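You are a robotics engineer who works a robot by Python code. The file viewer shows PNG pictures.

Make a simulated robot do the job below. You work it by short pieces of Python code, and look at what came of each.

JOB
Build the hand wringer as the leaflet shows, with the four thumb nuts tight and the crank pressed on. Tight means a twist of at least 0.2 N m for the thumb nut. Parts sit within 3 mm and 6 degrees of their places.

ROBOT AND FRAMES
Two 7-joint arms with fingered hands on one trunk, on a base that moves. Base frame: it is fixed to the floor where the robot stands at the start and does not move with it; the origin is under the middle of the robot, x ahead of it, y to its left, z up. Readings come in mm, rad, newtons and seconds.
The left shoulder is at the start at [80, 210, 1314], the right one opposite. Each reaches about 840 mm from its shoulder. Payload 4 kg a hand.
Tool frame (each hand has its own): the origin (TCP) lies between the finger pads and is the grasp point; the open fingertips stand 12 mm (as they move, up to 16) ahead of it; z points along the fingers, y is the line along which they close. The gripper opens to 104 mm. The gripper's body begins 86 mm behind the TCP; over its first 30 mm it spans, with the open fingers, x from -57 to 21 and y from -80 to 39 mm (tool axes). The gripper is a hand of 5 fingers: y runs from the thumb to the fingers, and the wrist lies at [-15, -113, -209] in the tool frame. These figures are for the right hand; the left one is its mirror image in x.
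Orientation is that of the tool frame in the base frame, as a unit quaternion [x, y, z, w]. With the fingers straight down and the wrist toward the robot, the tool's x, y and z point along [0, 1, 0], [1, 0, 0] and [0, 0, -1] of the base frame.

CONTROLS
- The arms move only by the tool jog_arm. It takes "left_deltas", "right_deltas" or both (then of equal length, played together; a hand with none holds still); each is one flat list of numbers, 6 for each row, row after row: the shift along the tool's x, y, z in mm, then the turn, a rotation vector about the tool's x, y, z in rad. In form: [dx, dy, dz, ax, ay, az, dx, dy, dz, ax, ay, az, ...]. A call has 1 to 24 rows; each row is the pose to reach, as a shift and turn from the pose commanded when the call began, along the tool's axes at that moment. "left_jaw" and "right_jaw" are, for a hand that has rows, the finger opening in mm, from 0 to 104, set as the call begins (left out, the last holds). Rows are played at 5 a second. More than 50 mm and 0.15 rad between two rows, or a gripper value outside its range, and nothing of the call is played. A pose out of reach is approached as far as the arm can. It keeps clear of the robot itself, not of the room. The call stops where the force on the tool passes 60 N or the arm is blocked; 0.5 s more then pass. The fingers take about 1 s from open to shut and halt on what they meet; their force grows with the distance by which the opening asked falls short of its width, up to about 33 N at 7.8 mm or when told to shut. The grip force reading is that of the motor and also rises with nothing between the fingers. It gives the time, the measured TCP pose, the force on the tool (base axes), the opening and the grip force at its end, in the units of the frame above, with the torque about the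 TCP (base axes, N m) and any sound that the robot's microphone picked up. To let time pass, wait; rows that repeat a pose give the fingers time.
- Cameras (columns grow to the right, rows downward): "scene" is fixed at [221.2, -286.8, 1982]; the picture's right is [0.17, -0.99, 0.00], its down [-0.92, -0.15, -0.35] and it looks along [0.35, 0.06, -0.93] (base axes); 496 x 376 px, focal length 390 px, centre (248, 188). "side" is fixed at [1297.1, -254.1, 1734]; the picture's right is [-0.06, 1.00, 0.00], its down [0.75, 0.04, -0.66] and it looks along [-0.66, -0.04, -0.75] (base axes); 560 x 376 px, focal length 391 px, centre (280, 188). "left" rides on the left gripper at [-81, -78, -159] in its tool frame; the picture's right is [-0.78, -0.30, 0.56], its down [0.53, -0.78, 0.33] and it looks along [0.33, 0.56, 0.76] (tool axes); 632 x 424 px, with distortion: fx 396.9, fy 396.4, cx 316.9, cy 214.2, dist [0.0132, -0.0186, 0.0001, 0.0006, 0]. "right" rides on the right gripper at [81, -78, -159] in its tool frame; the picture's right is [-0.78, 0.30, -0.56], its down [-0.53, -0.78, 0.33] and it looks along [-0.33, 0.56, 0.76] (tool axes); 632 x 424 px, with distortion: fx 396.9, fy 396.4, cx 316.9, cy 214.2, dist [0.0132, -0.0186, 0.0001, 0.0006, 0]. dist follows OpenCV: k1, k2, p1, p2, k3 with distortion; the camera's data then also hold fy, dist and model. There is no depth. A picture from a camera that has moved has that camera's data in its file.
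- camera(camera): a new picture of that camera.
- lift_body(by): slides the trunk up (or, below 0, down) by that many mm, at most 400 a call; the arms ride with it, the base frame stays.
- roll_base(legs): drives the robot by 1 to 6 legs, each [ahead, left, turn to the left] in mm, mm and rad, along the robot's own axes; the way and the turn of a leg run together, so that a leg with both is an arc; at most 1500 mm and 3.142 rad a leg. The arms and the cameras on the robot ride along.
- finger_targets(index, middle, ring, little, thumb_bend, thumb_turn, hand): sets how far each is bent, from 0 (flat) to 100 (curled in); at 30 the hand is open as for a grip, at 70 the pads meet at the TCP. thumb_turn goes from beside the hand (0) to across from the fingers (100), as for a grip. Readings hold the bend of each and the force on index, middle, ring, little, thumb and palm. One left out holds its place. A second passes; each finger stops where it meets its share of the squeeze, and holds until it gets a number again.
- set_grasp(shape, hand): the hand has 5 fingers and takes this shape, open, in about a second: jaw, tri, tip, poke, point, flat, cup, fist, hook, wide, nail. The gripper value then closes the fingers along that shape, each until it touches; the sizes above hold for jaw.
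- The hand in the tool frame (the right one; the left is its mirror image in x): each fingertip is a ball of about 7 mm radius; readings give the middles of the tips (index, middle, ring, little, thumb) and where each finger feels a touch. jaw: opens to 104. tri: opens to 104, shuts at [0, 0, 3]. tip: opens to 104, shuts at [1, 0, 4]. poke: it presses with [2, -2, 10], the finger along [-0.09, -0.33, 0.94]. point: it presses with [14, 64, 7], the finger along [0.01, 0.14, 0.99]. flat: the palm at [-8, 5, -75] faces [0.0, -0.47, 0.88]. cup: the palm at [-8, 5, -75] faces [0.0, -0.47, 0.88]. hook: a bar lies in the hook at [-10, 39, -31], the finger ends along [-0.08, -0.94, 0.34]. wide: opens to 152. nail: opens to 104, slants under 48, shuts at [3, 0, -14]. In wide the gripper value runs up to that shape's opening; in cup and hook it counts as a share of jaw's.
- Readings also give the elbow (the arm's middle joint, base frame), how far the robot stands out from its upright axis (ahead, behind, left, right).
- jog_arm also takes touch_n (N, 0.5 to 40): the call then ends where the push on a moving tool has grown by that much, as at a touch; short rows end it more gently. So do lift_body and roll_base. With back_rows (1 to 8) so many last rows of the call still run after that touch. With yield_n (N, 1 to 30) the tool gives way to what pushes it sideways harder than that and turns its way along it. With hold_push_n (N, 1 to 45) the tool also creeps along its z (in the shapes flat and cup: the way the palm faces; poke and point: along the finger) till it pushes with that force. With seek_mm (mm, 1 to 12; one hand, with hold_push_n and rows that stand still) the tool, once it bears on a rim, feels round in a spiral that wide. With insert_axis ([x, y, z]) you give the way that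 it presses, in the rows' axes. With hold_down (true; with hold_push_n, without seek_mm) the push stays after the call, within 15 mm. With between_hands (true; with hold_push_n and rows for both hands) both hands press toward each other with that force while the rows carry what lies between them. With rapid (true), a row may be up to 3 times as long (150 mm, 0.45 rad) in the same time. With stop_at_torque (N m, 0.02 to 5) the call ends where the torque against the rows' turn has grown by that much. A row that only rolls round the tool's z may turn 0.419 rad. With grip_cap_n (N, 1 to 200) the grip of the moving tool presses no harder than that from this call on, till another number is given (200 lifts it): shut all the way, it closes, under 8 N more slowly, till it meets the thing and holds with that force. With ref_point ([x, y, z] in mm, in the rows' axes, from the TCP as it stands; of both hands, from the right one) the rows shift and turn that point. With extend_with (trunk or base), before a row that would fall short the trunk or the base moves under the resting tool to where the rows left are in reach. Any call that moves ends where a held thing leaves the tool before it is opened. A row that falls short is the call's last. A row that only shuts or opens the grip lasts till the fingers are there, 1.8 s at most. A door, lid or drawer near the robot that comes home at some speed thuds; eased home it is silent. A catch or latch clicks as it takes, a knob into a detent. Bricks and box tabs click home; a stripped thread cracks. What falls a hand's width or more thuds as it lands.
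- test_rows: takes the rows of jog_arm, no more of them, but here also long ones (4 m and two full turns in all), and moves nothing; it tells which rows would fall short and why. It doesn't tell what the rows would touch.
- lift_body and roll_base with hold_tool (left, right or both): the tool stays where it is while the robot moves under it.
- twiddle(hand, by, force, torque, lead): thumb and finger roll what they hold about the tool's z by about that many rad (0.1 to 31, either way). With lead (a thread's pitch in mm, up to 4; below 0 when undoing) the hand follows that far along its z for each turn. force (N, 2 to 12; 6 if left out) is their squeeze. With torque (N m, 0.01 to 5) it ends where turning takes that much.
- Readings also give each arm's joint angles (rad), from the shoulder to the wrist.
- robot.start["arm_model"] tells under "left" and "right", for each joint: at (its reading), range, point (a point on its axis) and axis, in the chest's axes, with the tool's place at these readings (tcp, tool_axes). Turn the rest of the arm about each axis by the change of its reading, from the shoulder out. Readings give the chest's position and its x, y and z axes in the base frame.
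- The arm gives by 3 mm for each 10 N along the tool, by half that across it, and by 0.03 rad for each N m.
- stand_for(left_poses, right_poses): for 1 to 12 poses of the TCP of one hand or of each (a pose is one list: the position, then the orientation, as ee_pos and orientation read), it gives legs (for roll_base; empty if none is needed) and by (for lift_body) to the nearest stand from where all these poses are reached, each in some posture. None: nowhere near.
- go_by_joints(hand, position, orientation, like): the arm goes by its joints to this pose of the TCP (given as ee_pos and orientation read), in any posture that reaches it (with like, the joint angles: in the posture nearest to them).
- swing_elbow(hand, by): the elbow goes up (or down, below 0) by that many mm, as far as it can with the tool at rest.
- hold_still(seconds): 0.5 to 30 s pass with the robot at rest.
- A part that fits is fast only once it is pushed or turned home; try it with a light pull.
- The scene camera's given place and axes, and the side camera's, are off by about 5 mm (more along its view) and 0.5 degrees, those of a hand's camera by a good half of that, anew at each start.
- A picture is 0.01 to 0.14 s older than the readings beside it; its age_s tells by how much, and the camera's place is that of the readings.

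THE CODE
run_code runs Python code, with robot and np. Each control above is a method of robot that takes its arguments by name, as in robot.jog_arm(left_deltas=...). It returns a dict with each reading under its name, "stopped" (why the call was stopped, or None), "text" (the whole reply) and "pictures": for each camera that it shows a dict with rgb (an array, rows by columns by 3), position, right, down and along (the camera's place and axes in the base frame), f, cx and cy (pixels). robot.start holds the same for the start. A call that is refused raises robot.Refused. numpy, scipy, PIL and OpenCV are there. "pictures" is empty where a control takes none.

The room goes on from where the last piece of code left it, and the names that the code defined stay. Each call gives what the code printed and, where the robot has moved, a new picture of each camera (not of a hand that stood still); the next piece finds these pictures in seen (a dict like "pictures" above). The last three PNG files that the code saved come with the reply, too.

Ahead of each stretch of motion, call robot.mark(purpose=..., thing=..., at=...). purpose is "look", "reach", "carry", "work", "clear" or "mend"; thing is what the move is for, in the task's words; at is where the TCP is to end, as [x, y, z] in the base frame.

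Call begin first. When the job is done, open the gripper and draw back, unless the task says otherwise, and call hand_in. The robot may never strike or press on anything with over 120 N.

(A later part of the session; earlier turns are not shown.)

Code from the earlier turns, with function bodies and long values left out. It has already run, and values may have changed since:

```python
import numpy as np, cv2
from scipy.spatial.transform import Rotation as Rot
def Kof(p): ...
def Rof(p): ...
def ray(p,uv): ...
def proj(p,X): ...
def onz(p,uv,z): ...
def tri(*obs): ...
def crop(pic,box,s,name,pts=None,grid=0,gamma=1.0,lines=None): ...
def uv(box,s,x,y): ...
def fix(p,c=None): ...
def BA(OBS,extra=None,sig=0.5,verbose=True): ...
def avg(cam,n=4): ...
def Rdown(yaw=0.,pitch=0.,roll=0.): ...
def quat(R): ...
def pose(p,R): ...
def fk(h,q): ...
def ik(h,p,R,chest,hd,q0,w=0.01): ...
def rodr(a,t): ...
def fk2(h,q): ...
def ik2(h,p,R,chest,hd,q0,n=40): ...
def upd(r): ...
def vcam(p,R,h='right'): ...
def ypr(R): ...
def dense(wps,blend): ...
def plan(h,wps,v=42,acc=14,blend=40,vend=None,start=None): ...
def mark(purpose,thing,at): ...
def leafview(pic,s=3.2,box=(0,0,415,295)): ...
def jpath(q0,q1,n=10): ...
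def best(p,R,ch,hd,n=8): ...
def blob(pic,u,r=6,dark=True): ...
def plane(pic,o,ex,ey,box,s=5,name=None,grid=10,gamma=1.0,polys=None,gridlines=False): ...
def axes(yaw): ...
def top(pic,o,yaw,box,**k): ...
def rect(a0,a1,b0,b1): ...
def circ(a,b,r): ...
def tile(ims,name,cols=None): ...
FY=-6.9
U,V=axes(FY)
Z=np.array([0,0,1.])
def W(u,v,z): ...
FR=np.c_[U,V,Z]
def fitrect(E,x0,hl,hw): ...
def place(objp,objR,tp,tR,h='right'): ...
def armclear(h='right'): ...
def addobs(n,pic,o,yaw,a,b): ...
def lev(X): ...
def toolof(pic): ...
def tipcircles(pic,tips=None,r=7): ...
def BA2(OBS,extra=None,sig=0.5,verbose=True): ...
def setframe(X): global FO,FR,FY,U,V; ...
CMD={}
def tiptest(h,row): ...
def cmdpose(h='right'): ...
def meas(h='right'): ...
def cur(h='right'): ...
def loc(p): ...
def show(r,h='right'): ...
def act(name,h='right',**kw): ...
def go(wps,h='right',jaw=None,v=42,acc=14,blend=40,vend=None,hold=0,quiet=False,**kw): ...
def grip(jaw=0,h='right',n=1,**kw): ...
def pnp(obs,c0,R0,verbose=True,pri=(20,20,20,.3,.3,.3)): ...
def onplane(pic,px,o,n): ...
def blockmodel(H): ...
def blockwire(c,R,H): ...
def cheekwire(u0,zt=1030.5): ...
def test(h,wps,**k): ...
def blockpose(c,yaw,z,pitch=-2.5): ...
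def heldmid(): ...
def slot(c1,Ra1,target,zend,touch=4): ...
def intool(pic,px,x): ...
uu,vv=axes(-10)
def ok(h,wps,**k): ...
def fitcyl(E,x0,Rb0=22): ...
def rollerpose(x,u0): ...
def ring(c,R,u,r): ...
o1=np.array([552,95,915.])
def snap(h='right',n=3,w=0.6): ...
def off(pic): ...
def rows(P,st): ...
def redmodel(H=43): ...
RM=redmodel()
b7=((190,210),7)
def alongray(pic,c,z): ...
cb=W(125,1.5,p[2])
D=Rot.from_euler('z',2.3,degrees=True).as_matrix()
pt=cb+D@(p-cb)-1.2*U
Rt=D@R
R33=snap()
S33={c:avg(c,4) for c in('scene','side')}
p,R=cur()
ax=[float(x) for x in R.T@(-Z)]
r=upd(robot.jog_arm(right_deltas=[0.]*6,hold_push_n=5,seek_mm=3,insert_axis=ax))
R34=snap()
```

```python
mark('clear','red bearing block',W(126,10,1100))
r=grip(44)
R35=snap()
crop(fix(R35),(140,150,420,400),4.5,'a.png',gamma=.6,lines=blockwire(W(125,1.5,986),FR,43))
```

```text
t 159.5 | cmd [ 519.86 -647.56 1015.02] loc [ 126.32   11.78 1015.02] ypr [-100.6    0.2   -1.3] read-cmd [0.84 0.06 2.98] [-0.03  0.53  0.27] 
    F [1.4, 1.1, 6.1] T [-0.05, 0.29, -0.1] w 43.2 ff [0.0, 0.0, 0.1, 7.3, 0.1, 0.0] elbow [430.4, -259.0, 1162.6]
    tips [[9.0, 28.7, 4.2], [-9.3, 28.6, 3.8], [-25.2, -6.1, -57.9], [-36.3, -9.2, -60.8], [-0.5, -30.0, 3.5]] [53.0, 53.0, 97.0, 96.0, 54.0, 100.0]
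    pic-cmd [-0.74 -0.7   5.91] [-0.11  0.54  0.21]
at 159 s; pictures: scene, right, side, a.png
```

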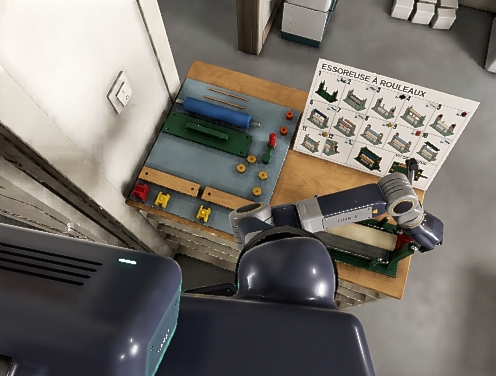

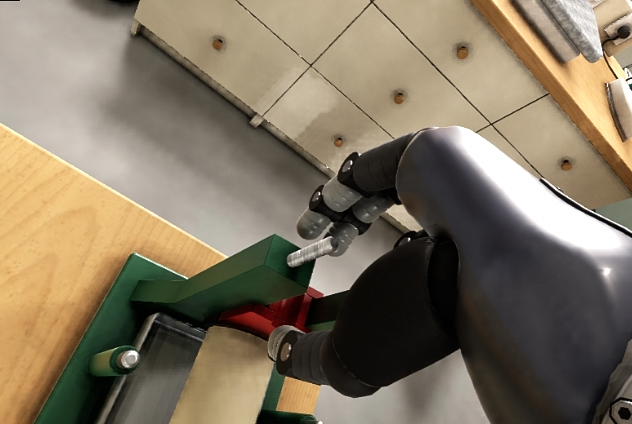

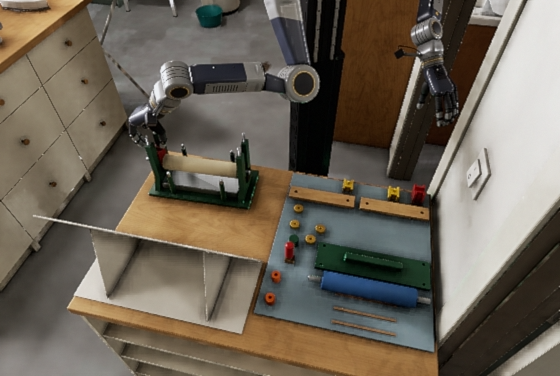

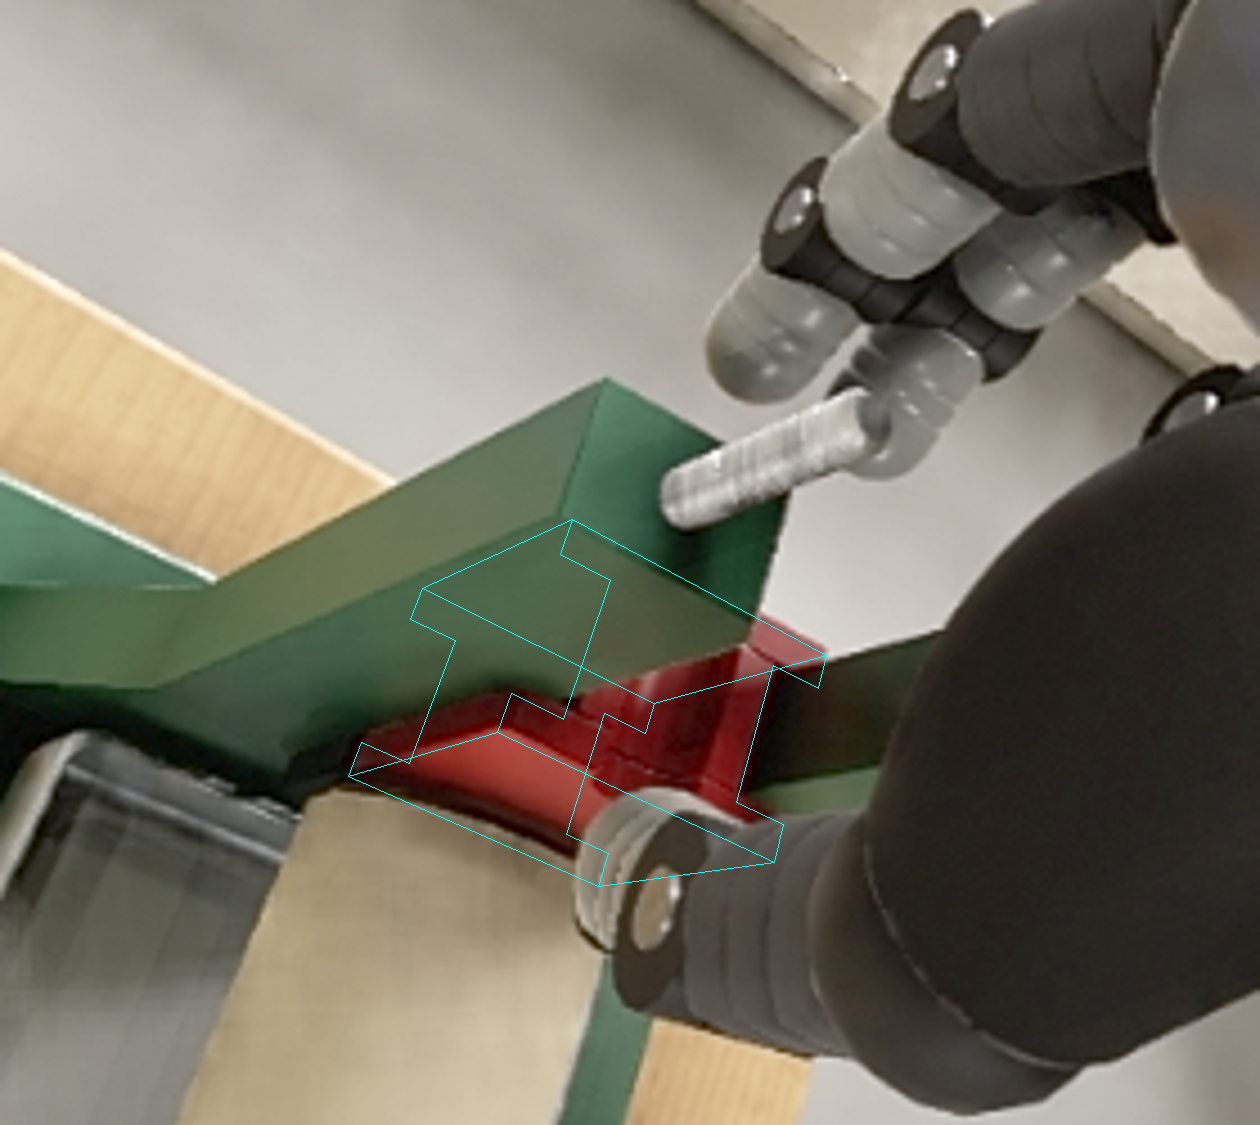

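```python
RD1=o1-4.3*uu-1.3*vv; RD1[2]=913.7
g,Rg=blockpose(RD1,-10,900,pitch=-3); p,R=cur()
mark('reach','red bearing block',g)
w0=[(p+Z*95,R)]
w=[([600,-380,1125],Rdown(-25),100),([560,0,1060],Rdown(70,-3),60),(g+Z*55-Rg[:,1]*4,Rg)]
print(ok('right',[(p+Z*95,R,10)]+w+[(g,Rg)]))
```

```text
(30, 'every row is in reach')
at 159 s; pictures: scene, side
```

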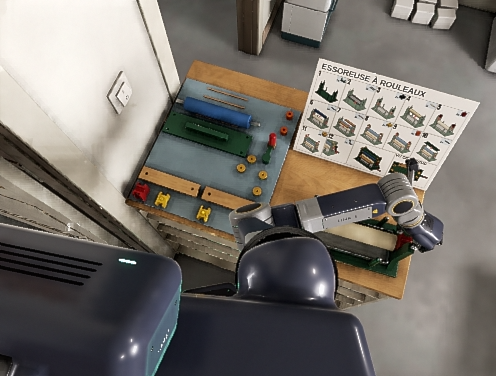

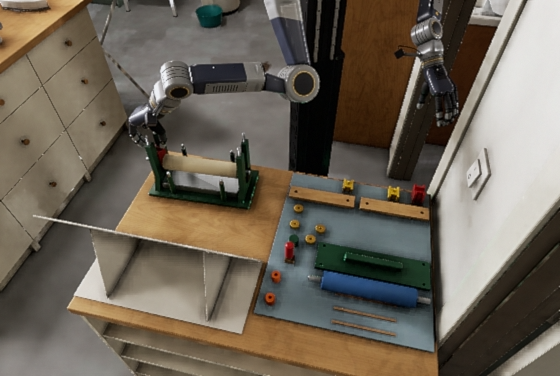

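```python
n,t=ok('right',[(p+Z*95,R,10)]+w+[(g,Rg)])
if 'every' in t:
    r=go(w0,v=30,quiet=True)
    r=act('set_grasp',shape='jaw',hand='right')
    r=go(w,jaw=42,vend=8); print(r['right_joint angles'])
    R36=snap(n=4)
    tile([top(R36,RD1,-10,(-70,40,-50,50),s=7,grid=10,gamma=.8,polys=[rect(-13.8,13.8,-19.5,19.5)])],'a.png')
```

```text
t 162.0 | cmd [ 519.86 -647.56 1110.03] loc [ 126.32   11.78 1110.03] ypr [-100.6    0.2   -1.3] read-cmd [0.24 0.06 1.57] [0.07 0.29 0.27] 
    F [0.5, -1.0, 0.1] T [-0.02, 0.01, -0.03] w 95.1 ff [0.0, 0.0, 0.0, 0.1, 0.0, 0.0] elbow [477.2, -270.9, 1188.5]
t 169.1 | cmd [549.3   95.79 954.79] loc [-615.43  -45.14  954.79] ypr [80. -3.  0.] read-cmd [-0.6   0.71  0.01] [-0.02 -0.09  0.24] 
    F [-0.3, 0.8, 0.2] T [0.01, 0.03, 0.01] w 42.0 ff [0.1, 0.0, 0.1, 0.1, 0.0, 0.0] elbow [273.1, -162.6, 1170.5]
[-1.243, 0.588, 1.23, 1.237, 0.059, -1.084, -1.101]
    pic-cmd [-1.51  1.71  2.03] [-0.04 -0.12  0.36]
at 169 s; pictures: scene, right, side, a.png
```

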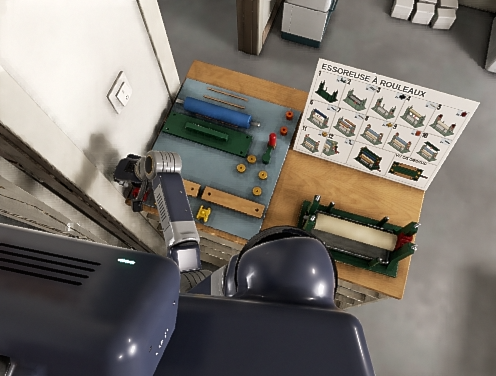

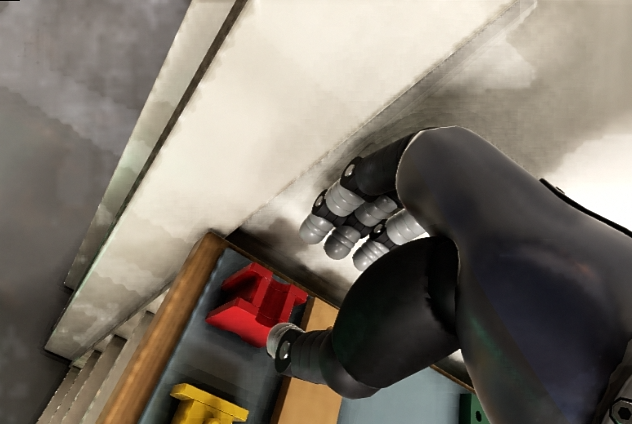

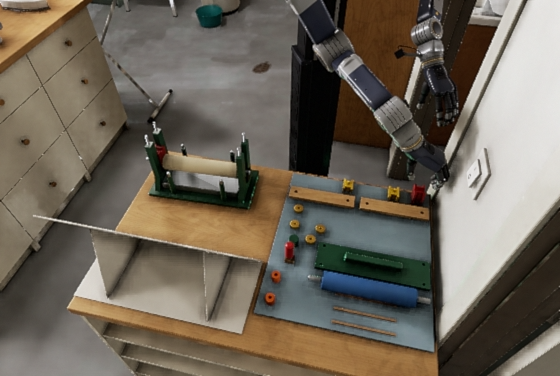

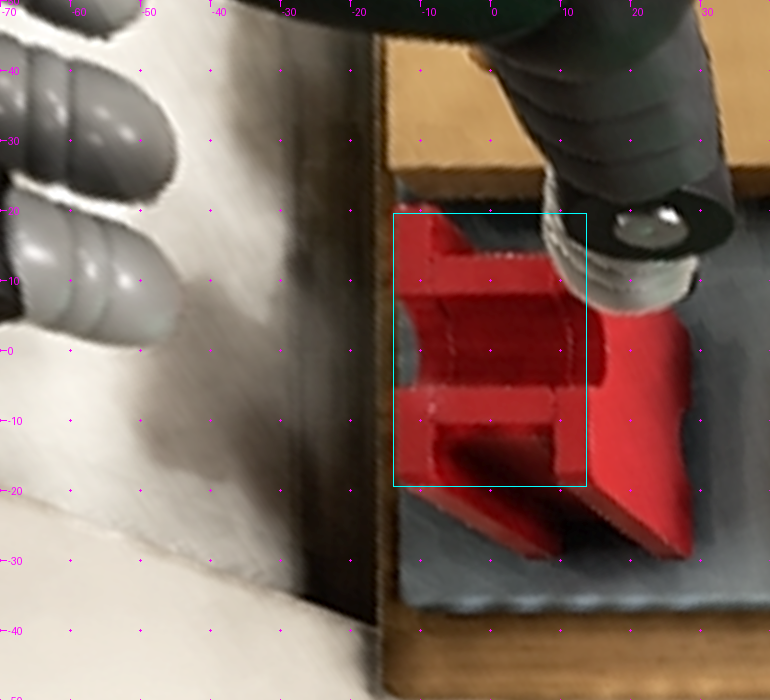

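```python
g,Rg=blockpose(RD1+0.3*uu+1.2*vv-off(R36),-10,899.5,pitch=-3)
r=go([(g+Z*30,Rg)],v=12,acc=8,quiet=True)
r=go([(g,Rg)],v=7,acc=6,touch_n=3)
if not r['stopped']:
    r=grip(21.5)
    r=act('finger_targets',ring=50,little=50,hand='right'); print(r['right_fingertips'])
    p,R=cur(); Rs=Rdown(FY+90,-3)
    if r['right_finger forces'][4]>18:
        mark('carry','red bearing block',W(-125,0,992))
        tgt=W(-125,-1.0,1072)-heldmid()*Rs[:,1]
        w=[(p+Z*70-R[:,1]*8,R,30),([535,-230,1122],Rdown(81,-3),60),(tgt+Z*50,Rs,25),(tgt,Rs)]
        n,t=ok('right',w+[(tgt-Z*80,Rs)]); print(n,t)
        if 'every' in t:
            r=go(w,v=38,acc=10,vend=8); print(r['right_joint angles'],r['right_fingertips'])
            R37=snap(n=4)
            crop(R37,(190,210,365,360),7,'a.png',gamma=.8,grid=10)
            tile([top(R37,W(-125,0,cur()[0][2]+14.5),FY,(-30,40,-50,30),s=9,grid=5,gamma=.7,polys=[rect(-13.8,13.8,-19.5,19.5)]),top(R37,W(-125,0,1030.5),FY,(-25,25,-50,30),s=9,grid=5,gamma=.7,polys=[rect(-7.8,7.8,-40,-16)])],'b.png')
```

```text
t 171.7 | cmd [552.03  98.19 899.5 ] loc [-618.13  -42.7   899.5 ] ypr [80. -3.  0.] read-cmd [-0.33 -0.39  0.3 ] [-0.02 -0.09  0.24] 
    F [-0.6, 0.0, -1.3] T [0.01, 0.02, 0.0] w 42.0 ff [0.1, 0.0, 0.0, 0.0, 0.1, 0.1] elbow [285.0, -164.0, 1167.8]
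t 173.0 | cmd [552.03  98.19 899.5 ] loc [-618.13  -42.7   899.5 ] ypr [80. -3.  0.] read-cmd [-0.13 -0.39  0.4 ] [-0.02 -0.09  0.24] 
    F [-0.4, 0.1, -0.9] T [-0.01, -0.03, 0.01] w 22.5 ff [10.4, 7.3, 1.0, 0.1, 18.5, 0.1] elbow [285.0, -164.0, 1167.8]
    tips [[5.3, 20.3, 3.7], [-10.7, 19.1, 4.1], [-28.7, 16.1, 0.5], [-41.5, 16.7, -11.9], [0.0, -17.2, 1.8]] [60.0, 61.0, 63.0, 65.0, 61.0, 100.0]
t 174.0 | cmd [552.03  98.19 899.5 ] loc [-618.13  -42.7   899.5 ] ypr [80. -3.  0.] read-cmd [-0.03 -0.39  0.5 ] [-0.02 -0.09  0.24] 
    F [-0.5, -0.7, -0.6] T [-0.02, 0.01, 0.05] w 23.5 ff [5.9, 4.8, 0.1, 0.0, 10.6, 0.0] elbow [285.0, -164.0, 1167.8]
[[6.1, 19.5, 4.4], [-10.7, 19.1, 4.1], [-28.0, 34.2, 0.0], [-42.3, 35.0, -11.8], [-0.4, -19.0, 1.9]]
at 174 s; pictures: scene, right, side
```

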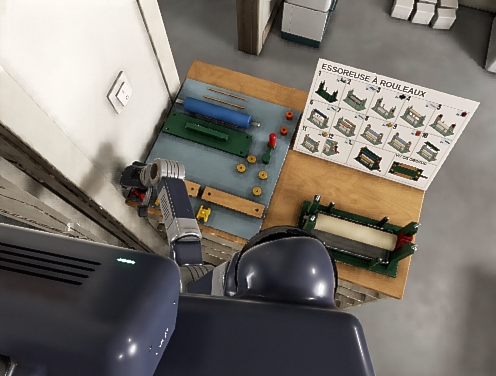

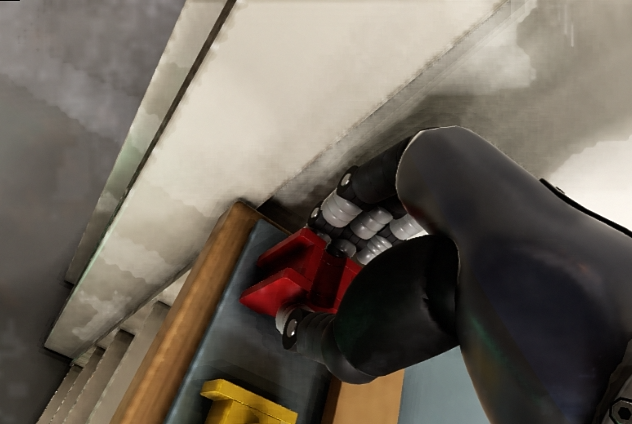

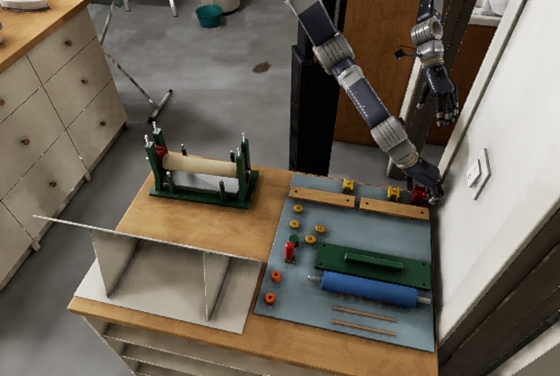

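```python
r=act('finger_targets',index=68,middle=68,thumb_bend=68,hand='right'); print(r['right_fingertips'])
p,R=cur()
if r['right_finger forces'][4]>18:
    mark('carry','red bearing block',W(-125,0,992))
    tgt=W(-125,-1.0,1072)-heldmid()*Rs[:,1]
    w=[(p+Z*70-R[:,1]*8,R,30),([535,-230,1122],Rdown(81,-3),60),(tgt+Z*50,Rs,25),(tgt,Rs)]
    n,t=ok('right',w+[(tgt-Z*80,Rs)]); print(n,t)
    if 'every' in t:
        r=go(w,v=38,acc=10,vend=8); print(r['right_joint angles'],r['right_fingertips'])
        R37=snap(n=4)
        crop(R37,(190,210,365,360),7,'a.png',gamma=.8,grid=10)
        tile([top(R37,W(-125,0,cur()[0][2]+14.5),FY,(-30,40,-50,30),s=9,grid=5,gamma=.7,polys=[rect(-13.8,13.8,-19.5,19.5)]),top(R37,W(-125,0,1030.5),FY,(-25,25,-50,30),s=9,grid=5,gamma=.7,polys=[rect(-7.8,7.8,-40,-16)])],'b.png')
```

```text
t 174.9 | cmd [552.03  98.19 899.5 ] loc [-618.13  -42.7   899.5 ] ypr [80. -3.  0.] read-cmd [-0.33  2.31  3.8 ] [ 0.19 -0.33  0.12] 
    F [-0.2, 0.5, 6.4] T [-0.05, -0.01, 0.01] w 23.8 ff [4.4, 5.4, 0.0, 0.0, 9.5, 0.1] elbow [283.0, -161.0, 1174.4]
[[6.5, 17.8, 5.8], [-12.0, 17.1, 6.1], [-28.7, 32.5, 0.4], [-42.3, 35.0, -11.8], [0.3, -20.7, 6.2]]
at 175 s; pictures: scene, side
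```

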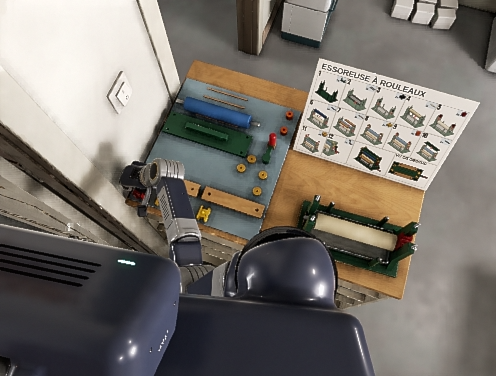

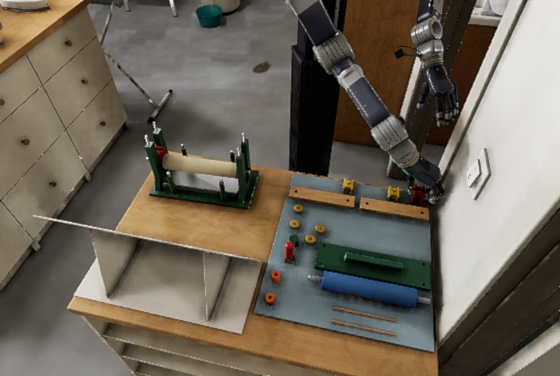

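```python
mark('carry','red bearing block',W(-125,0,992))
r=go([(p+Z*22-R[:,1]*2,R)],v=8,acc=4,hold=2); print(r['right_fingertips'])
R37=snap()
crop(R37,(190,190,400,380),5,'a.png',gamma=.7,grid=10)
```

```text
t 176.2 | cmd [551.68  96.22 921.4 ] loc [-616.14  -42.82  921.4 ] ypr [80. -3.  0.] read-cmd [0.12 0.38 0.1 ] [-0.04 -0.32  0.24] 
    F [0.0, -0.8, -0.7] T [0.0, 0.0, 0.05] w 23.9 ff [4.1, 4.7, 0.0, 0.1, 8.6, 0.1] elbow [277.5, -164.7, 1169.9]
[[7.0, 16.5, 5.9], [-12.0, 17.1, 6.1], [-28.7, 32.5, 0.4], [-42.3, 35.0, -11.8], [0.3, -20.7, 6.2]]
    pic-cmd [-1.58  1.5   2.19] [ 0.03 -0.23  0.26]
at 176 s; pictures: scene, right, side, a.png
```

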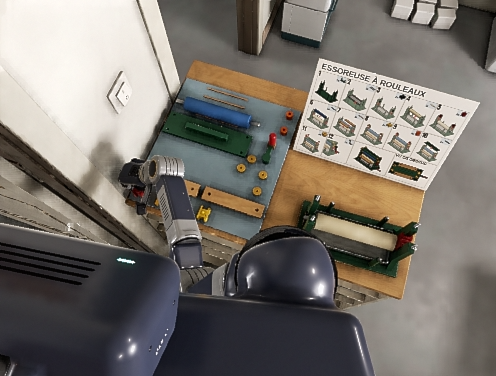

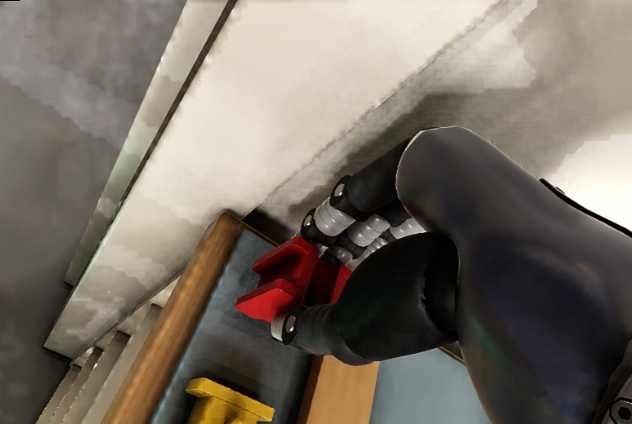

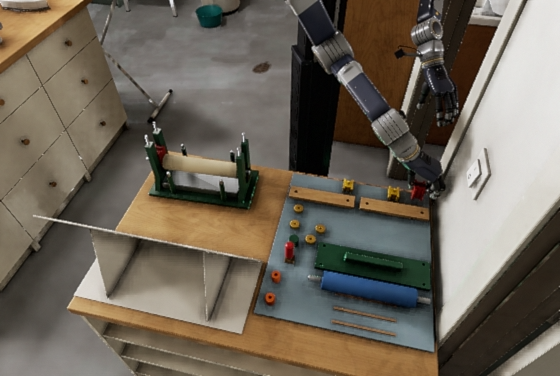

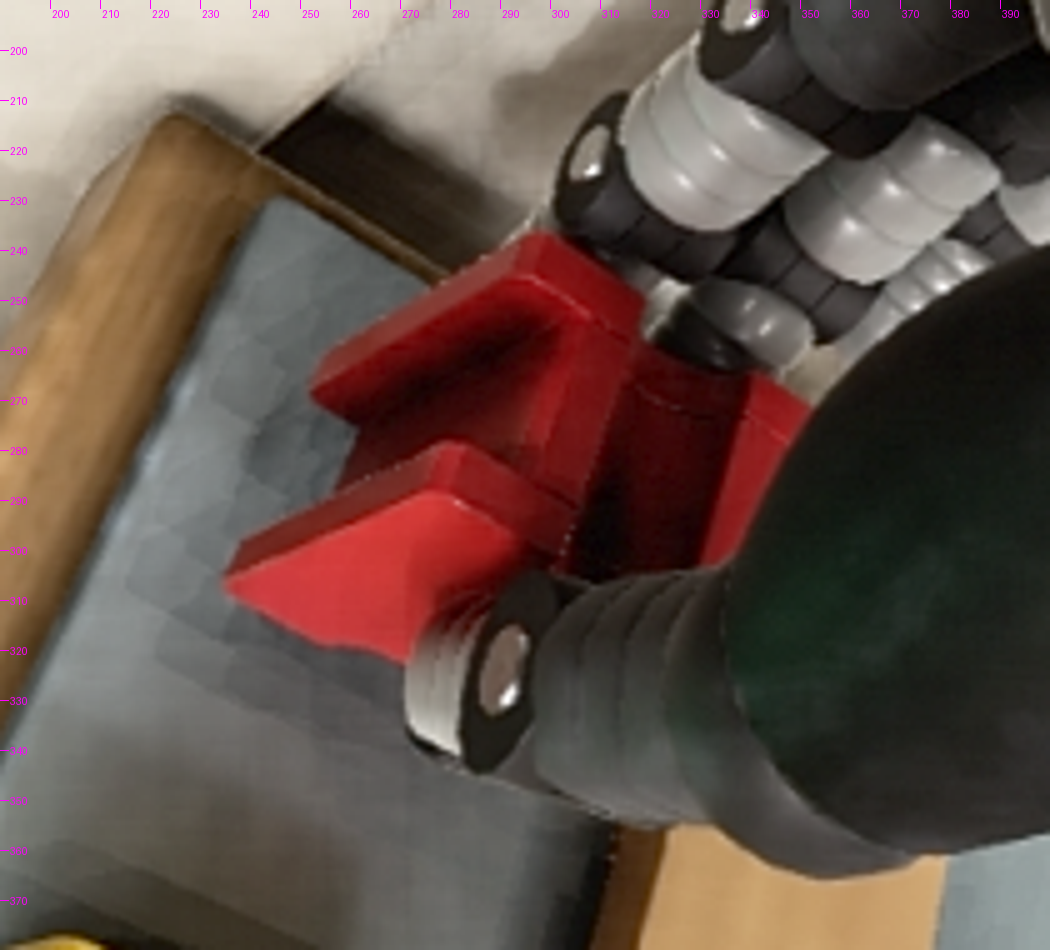

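```python
p,R=cur()
tgt=W(-125,-0.5,1075)-heldmid()*Rs[:,1]
w=[(p+Z*50-R[:,1]*8,R,30),([535,-230,1124],Rdown(81,-3),60),(tgt+Z*49,Rs,25),(tgt,Rs)]
n,t=ok('right',w+[(tgt-Z*80,Rs)]); print(n,t)
if 'every' in t:
    r=go(w,v=32,acc=7,vend=7); print(r['right_joint angles'],r['right_fingertips'])
    R38=snap(n=4)
    crop(R38,(190,210,365,360),7,'a.png',gamma=.8,grid=10)
    tile([top(R38,W(-125,0,cur()[0][2]+11),FY,(-30,40,-50,30),s=9,grid=5,gamma=.7,polys=[rect(-13.8,13.8,-19.5,19.5)]),top(R38,W(-125,0,1030.5),FY,(-25,25,-50,30),s=9,grid=5,gamma=.7,polys=[rect(-7.8,7.8,-40,-16)])],'b.png')
```

```text
19 right hand would fall short: row 16 (row 16: joint 1, 6 at its end (1 is at the shoulder); short by 20.0 mm and 0.0 rad; another posture of the arm reaches the last pose; with extend_with the robot looks for a place from which the rows are in reach)
at 176 s; pictures: scene, side
```

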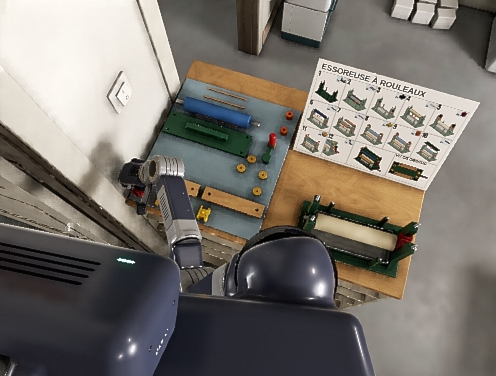

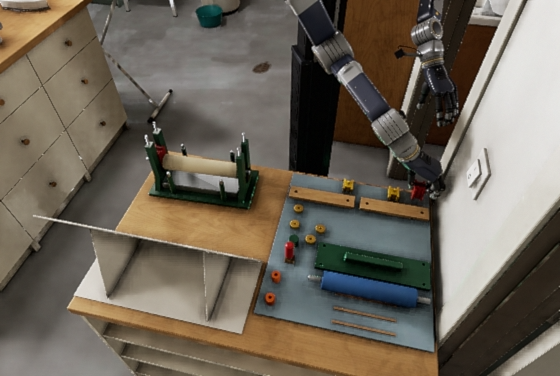

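```python
cands=[[([500,-60,1010],Rdown(81,-3),60),([505,-260,1124],Rdown(82,-3),50)],[([520,-40,990],Rdown(81,-3),60),([520,-230,1120],Rdown(82,-3),60)],[([490,-230,1124],Rdown(81,-3),60)],[([480,-120,1000],Rdown(81,-3),60),([500,-290,1124],Rdown(82,-3),40)]]
for c in cands:
    w=[(p+Z*50-R[:,1]*8,R,30)]+c+[(tgt+Z*49,Rs,25),(tgt,Rs)]
    print(ok('right',w,v=32,acc=7,vend=7),ok('right',w+[(tgt-Z*80,Rs)],v=32,acc=7,vend=7))
```

```text
(23, 'every row is in reach') (26, 'every row is in reach')
(23, 'every row is in reach') (26, 'every row is in reach')
(23, 'every row is in reach') (26, 'every row is in reach')
(23, 'every row is in reach') (26, 'every row is in reach')
at 176 s; pictures: scene, side
```

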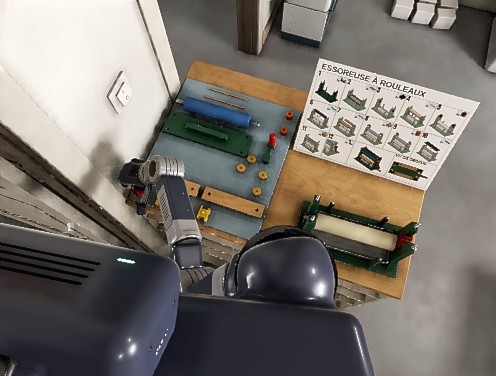

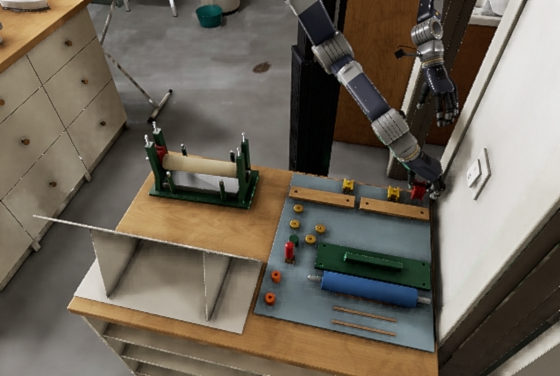

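```python
w=[(p+Z*50-R[:,1]*8,R,30)]+cands[2]+[(tgt+Z*49,Rs,25),(tgt,Rs)]
r=go(w,v=32,acc=7,vend=7); print(r['right_joint angles'],r['right_fingertips'])
R38=snap(n=4)
crop(R38,(190,210,365,360),7,'a.png',gamma=.8,grid=10)
tile([top(R38,W(-125,0,cur()[0][2]+11),FY,(-30,40,-50,30),s=9,grid=5,gamma=.7,polys=[rect(-13.8,13.8,-19.5,19.5)]),top(R38,W(-125,0,1030.5),FY,(-25,25,-50,30),s=9,grid=5,gamma=.7,polys=[rect(-7.8,7.8,-40,-16)])],'b.png')
```

```text
t 182.3 | cmd [ 537.02 -394.54 1075.1 ] loc [-126.99   -0.5  1075.1 ] ypr [83.3 -3.   0. ] read-cmd [ 0.28 -0.66  1.5 ] [ 0.1   0.06 -0.11] 
    F [0.0, -0.1, 0.1] T [0.01, -0.04, -0.01] w 23.8 ff [4.0, 4.6, 0.0, 0.0, 8.5, 0.0] elbow [246.7, -523.0, 1206.7]
[-1.082, -0.759, 1.641, 1.78, 1.477, -1.676, -1.384] [[7.0, 16.5, 5.9], [-12.0, 17.1, 6.1], [-28.7, 32.5, 0.4], [-42.3, 35.0, -11.8], [0.3, -20.7, 6.2]]
    pic-cmd [-2.14 -0.02  1.17] [ 0.16  0.26 -0.02]
at 182 s; pictures: scene, right, side, a.png, b.png
```

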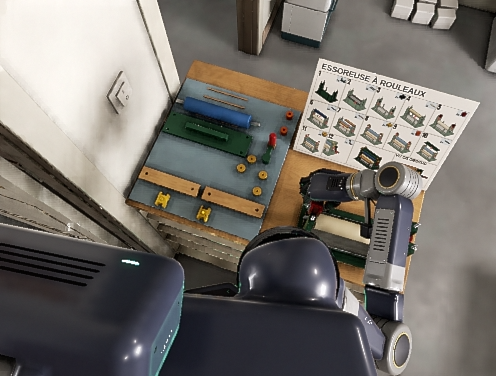

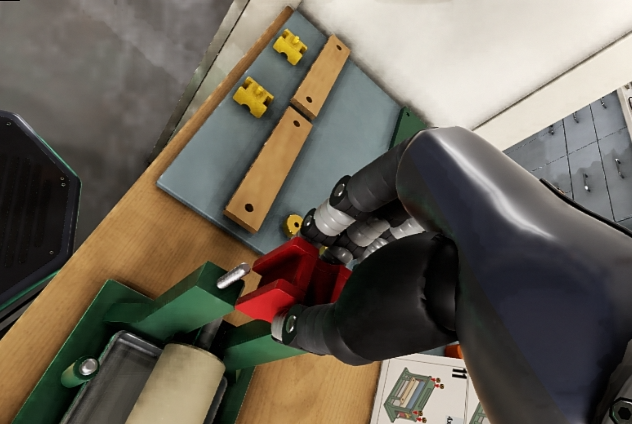

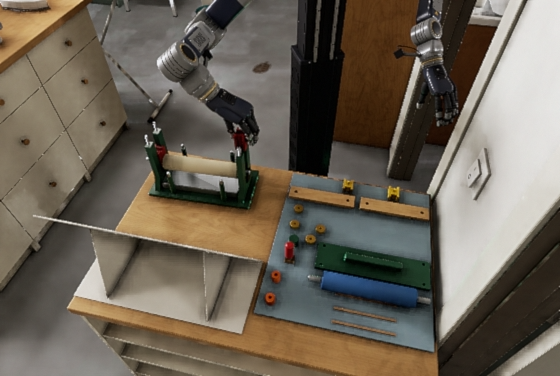

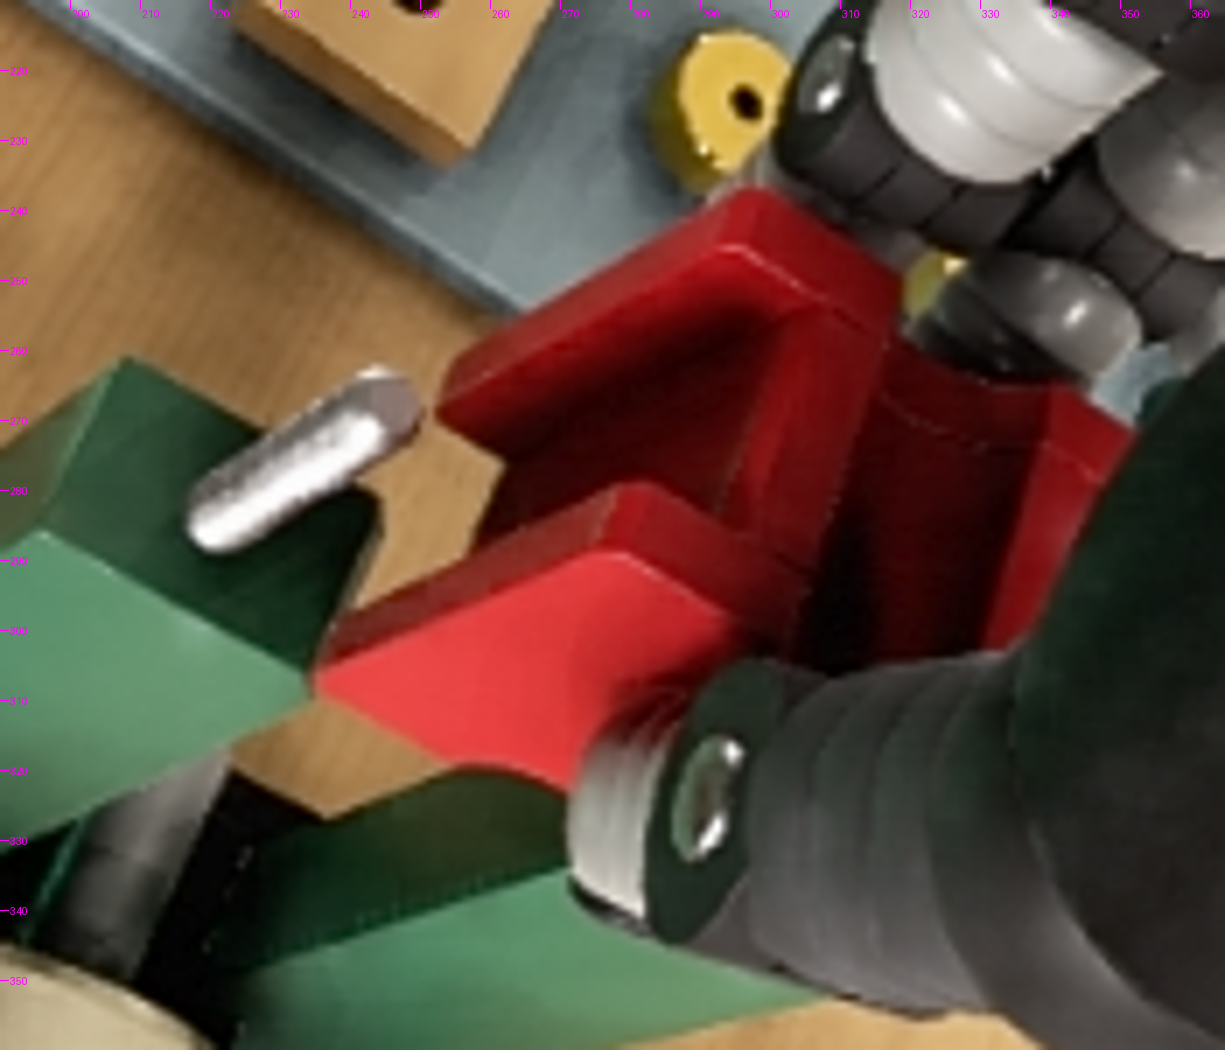

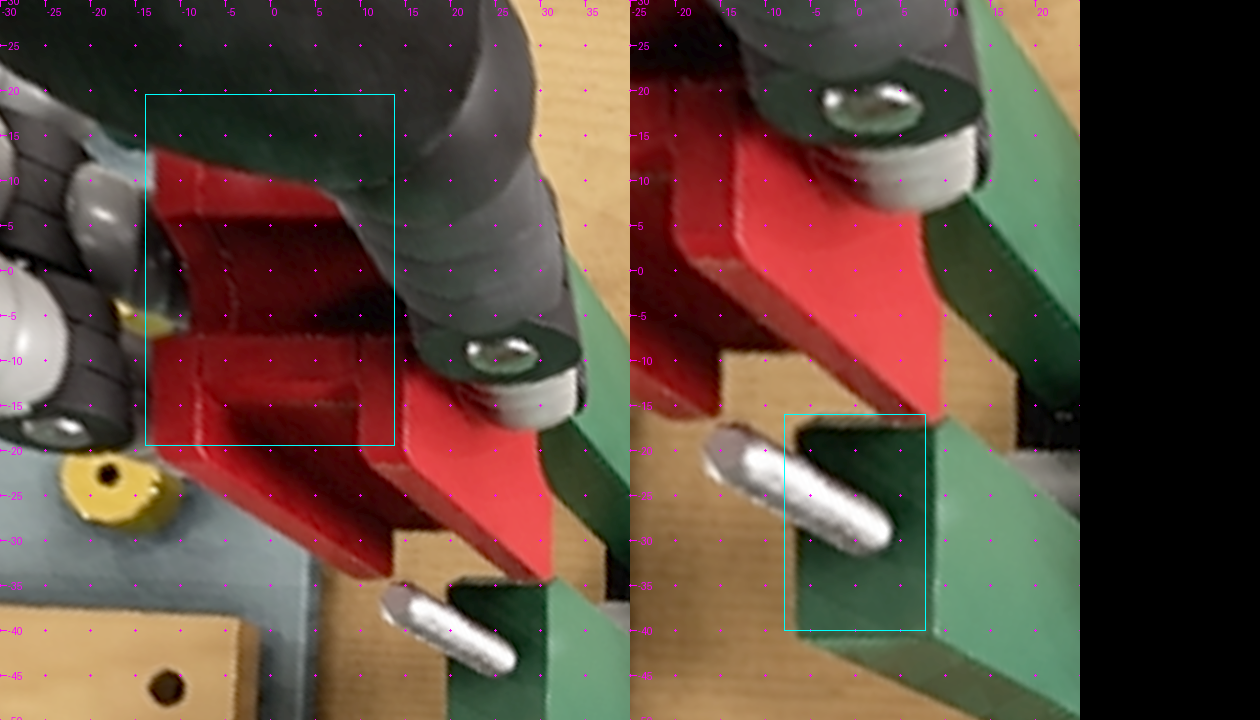

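```python
ob={'A':(740,188),'A2':(768,189),'B':(715,245),'B2':(745,247),'Cb':(438,416),'Ao':(452,362),'D':(615,486),'D2':(650,483),'D3':(592,553),'D4':(628,555),'Eb':(315,692),'Di':(335,640),'G1':(904,275),'G':(1053,386)}
c1,Ra1=pnp([(R38,RM[k],uv(*b7,*b)) for k,b in ob.items()],W(-125,0,1086),FR)
c1b=alongray(R38,c1,c1[2]-1.5); print(loc(c1b),'tool',loc(toolof(R38)[0]),'mid',heldmid())
pt,Rt=place(c1b,Ra1,W(-125+1.1,-0.9,1076.5),FR); print(loc(pt),ypr(Rt))
r=go([(pt,Rt)],v=5,acc=4)
R39=snap(n=4)
tile([top(R39,W(-125,0,1076.5),FY,(-30,40,-50,30),s=9,grid=5,gamma=.7,polys=[rect(-13.8,13.8,-19.5,19.5)]),top(R39,W(-125,0,1031),FY,(-25,25,-50,5),s=13,grid=5,gamma=.7)],'b.png')
```

```text
pnp loc [-121.88   -2.7  1088.95] rot [-0.34  0.6  -0.88] res [0.62 0.11 0.39 0.7  1.82 0.83 1.35 0.47 0.26 0.71 0.83 3.   0.89 0.71]
[-122.79   -1.87 1087.45] tool [-126.83   -1.78 1075.81] mid -1.988999999999999
[-127.99    0.48 1064.12] [84.2 -2.4 -0.3]
t 183.2 | cmd [ 538.11 -393.65 1064.12] loc [-127.99    0.48 1064.12] ypr [84.2 -2.4 -0.3] read-cmd [ 1.39 -0.25  0.38] [-0.09 -0.12 -0.08] 
    F [0.9, 0.2, -0.1] T [-0.01, 0.0, -0.01] w 23.8 ff [4.0, 4.4, 0.0, 0.0, 8.7, 0.1] elbow [245.8, -519.8, 1202.6]
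    pic-cmd [-1.12  0.27  1.68] [-0.03 -0.07  0.06]
at 183 s; pictures: scene, right, side, b.png
```

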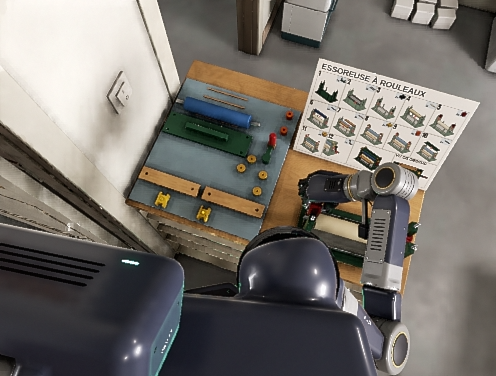

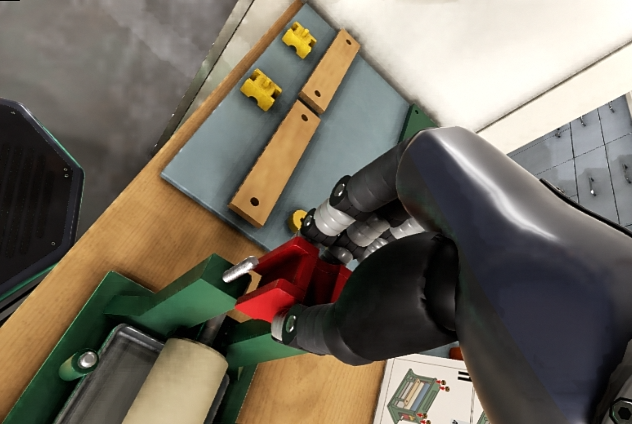

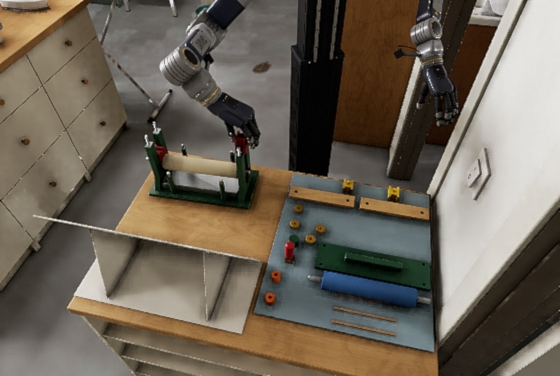

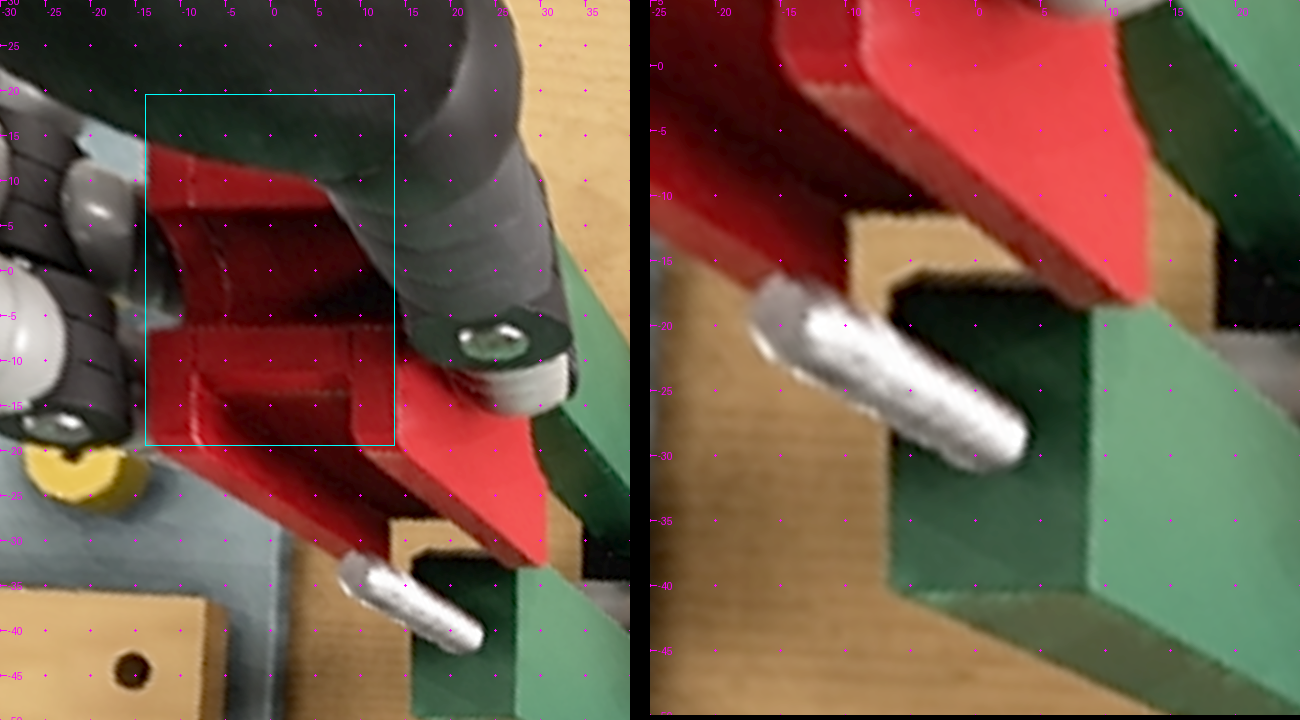

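```python
import inspect
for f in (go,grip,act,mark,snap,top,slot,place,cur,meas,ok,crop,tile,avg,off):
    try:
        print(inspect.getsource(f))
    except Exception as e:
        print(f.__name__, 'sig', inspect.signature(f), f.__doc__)
p,R=cur(); print(p,ypr(R),loc(p))
print(meas())
```

```text
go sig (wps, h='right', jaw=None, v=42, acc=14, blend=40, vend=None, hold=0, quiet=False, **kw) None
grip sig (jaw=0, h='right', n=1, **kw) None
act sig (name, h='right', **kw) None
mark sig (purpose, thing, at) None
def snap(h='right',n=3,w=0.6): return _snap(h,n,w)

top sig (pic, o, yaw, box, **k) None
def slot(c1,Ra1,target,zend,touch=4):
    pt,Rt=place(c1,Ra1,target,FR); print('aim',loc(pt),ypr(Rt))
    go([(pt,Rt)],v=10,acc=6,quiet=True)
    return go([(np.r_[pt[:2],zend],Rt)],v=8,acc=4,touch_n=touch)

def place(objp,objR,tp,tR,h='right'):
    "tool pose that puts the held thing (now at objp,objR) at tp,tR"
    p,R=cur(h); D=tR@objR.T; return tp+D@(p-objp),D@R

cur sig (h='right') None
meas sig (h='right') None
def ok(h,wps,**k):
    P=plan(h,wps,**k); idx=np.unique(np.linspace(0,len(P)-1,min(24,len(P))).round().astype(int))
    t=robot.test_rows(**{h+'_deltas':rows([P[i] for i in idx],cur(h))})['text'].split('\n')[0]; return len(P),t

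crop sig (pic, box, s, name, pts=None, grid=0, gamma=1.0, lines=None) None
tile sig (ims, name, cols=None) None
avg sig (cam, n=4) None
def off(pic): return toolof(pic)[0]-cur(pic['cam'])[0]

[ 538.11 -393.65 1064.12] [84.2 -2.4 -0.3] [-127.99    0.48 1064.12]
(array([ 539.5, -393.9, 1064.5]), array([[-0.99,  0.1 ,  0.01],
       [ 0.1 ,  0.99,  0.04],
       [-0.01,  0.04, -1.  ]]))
at 183 s; pictures: none, as the robot has not moved
```

```python
p,R=cur()
pt=p+0.6*U
mark('carry','red bearing block',[pt[0],pt[1],990])
r=go([(np.r_[pt[:2],1062.5],R,1),(np.r_[pt[:2],990.],R)],v=8,acc=4,touch_n=3.5)
print(r['text'])
print(cur()[0],meas()[0])
```

```text
t 184.1 | cmd [ 538.25 -394.39 1063.91] loc [-127.28    0.7  1063.91] ypr [84.2 -2.4 -0.3] read-cmd [ 1.05 -0.01 -0.11] [-0.08 -0.1  -0.08] 
    F [-0.3, -0.4, 0.0] T [-0.01, 0.01, -0.05] w 23.9 ff [4.1, 4.9, 0.0, 0.0, 8.8, 0.0] elbow [246.0, -516.9, 1202.5]
   > stopped in row 2 (right hand): the force on the tool changed by as much as was asked; the commanded pose now lies on the row's line, as far along as the tool got
clock: 184.1
left_ee_pos: [310.2, 152.2, 989.8]
left_orientation: [0.57, 0.817, 0.07, 0.052]
left_ft_force: [0.0, -0.8, 0.1]
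left_wrist_torque: [-0.02, -0.02, 0.01]
left_grip_width: 103.7
left_gripper_force: 0.1
left_shape: jaw
left_bend: [30.0, 30.0, 30.0, 30.0, 30.0, 97.0]
left_finger forces: [0.0, 0.0, 0.1, 0.1, 0.0, 0.0]
left_fingertips: [[-5.3, 57.6, 3.1], [11.5, 60.0, 4.4], [27.4, 60.3, 1.0], [42.5, 56.8, -19.0], [0.5, -59.0, 1.6]]
left_joint angles: [-0.735, -1.068, 0.211, 2.145, -0.658, -0.508, 1.185]
left_elbow: [-105.7, 170.1, 1298.9]
right_ee_pos: [539.3, -394.4, 1063.8]
right_orientation: [0.051, 0.998, 0.02, 0.005]
right_ft_force: [-0.3, -0.4, 0.0]
right_wrist_torque: [-0.01, 0.01, -0.05]
right_grip_width: 23.9
right_gripper_force: 8.9
right_shape: fingers
right_bend: [59.0, 60.0, 50.0, 50.0, 67.0, 100.0]
right_finger forces: [4.1, 4.9, 0.0, 0.0, 8.8, 0.0]
right_fingertips: [[7.0, 16.5, 5.9], [-12.0, 17.1, 6.1], [-28.7, 32.5, 0.4], [-42.3, 35.0, -11.8], [0.3, -20.7, 6.2]]
right_touch: [[7.1, 12.1, 6.4], [-11.4, 11.7, 6.7], -, -, [0.6, -16.1, 6.3]]
right_joint angles: [-1.079, -0.747, 1.614, 1.77, 1.447, -1.656, -1.415]
right_elbow: [246.0, -516.9, 1202.5]
right joints allow a turn about the tool's z of: [2.967, -2.094]
trunk travel left (down, up): [-799.0, 41.0]
robot x, y, heading: [145.2, -148.5, 0.354]
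stands out: [352.0, 270.0, 462.0, 536.0]
chest position: [147.7, -151.9, 1424.3]
chest axes: [[0.9388, 0.3445, -0.0006], [-0.3445, 0.9388, 0.0007], [0.0008, -0.0005, 1.0]]
stopped in row 2 (right hand): the force on the tool changed by as much as was asked; the commanded pose now lies on the row's line, as far along as the tool got
[ 538.25 -394.39 1063.91] [ 539.3 -394.4 1063.8]
at 184 s; pictures: scene, side
```

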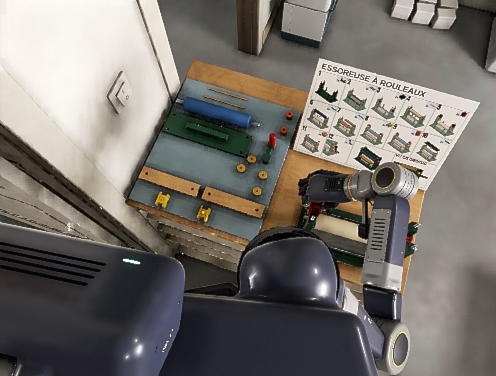

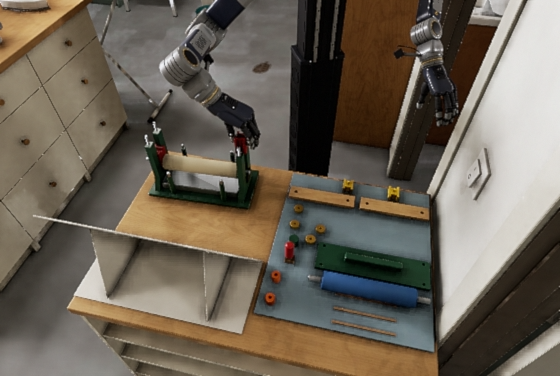

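```python
pic=snap(n=4)
print(off(pic))
im=top(pic,W(-125,0,1031),FY,(-45,45,-55,55),s=7,grid=10,gamma=0.7)
print(type(im))
from PIL import Image
Image.fromarray(pic['rgb'].astype('uint8')).resize((1264,848),Image.LANCZOS).save('a.png')
tile([im],'b.png')
```

```text
pic-cmd [ 0.32 -0.49  1.03] [-0.05 -0.05  0.07]
[ 0.19 -0.29  0.62]
<class 'PIL.Image.Image'>
at 184 s; pictures: a.png, b.png
```

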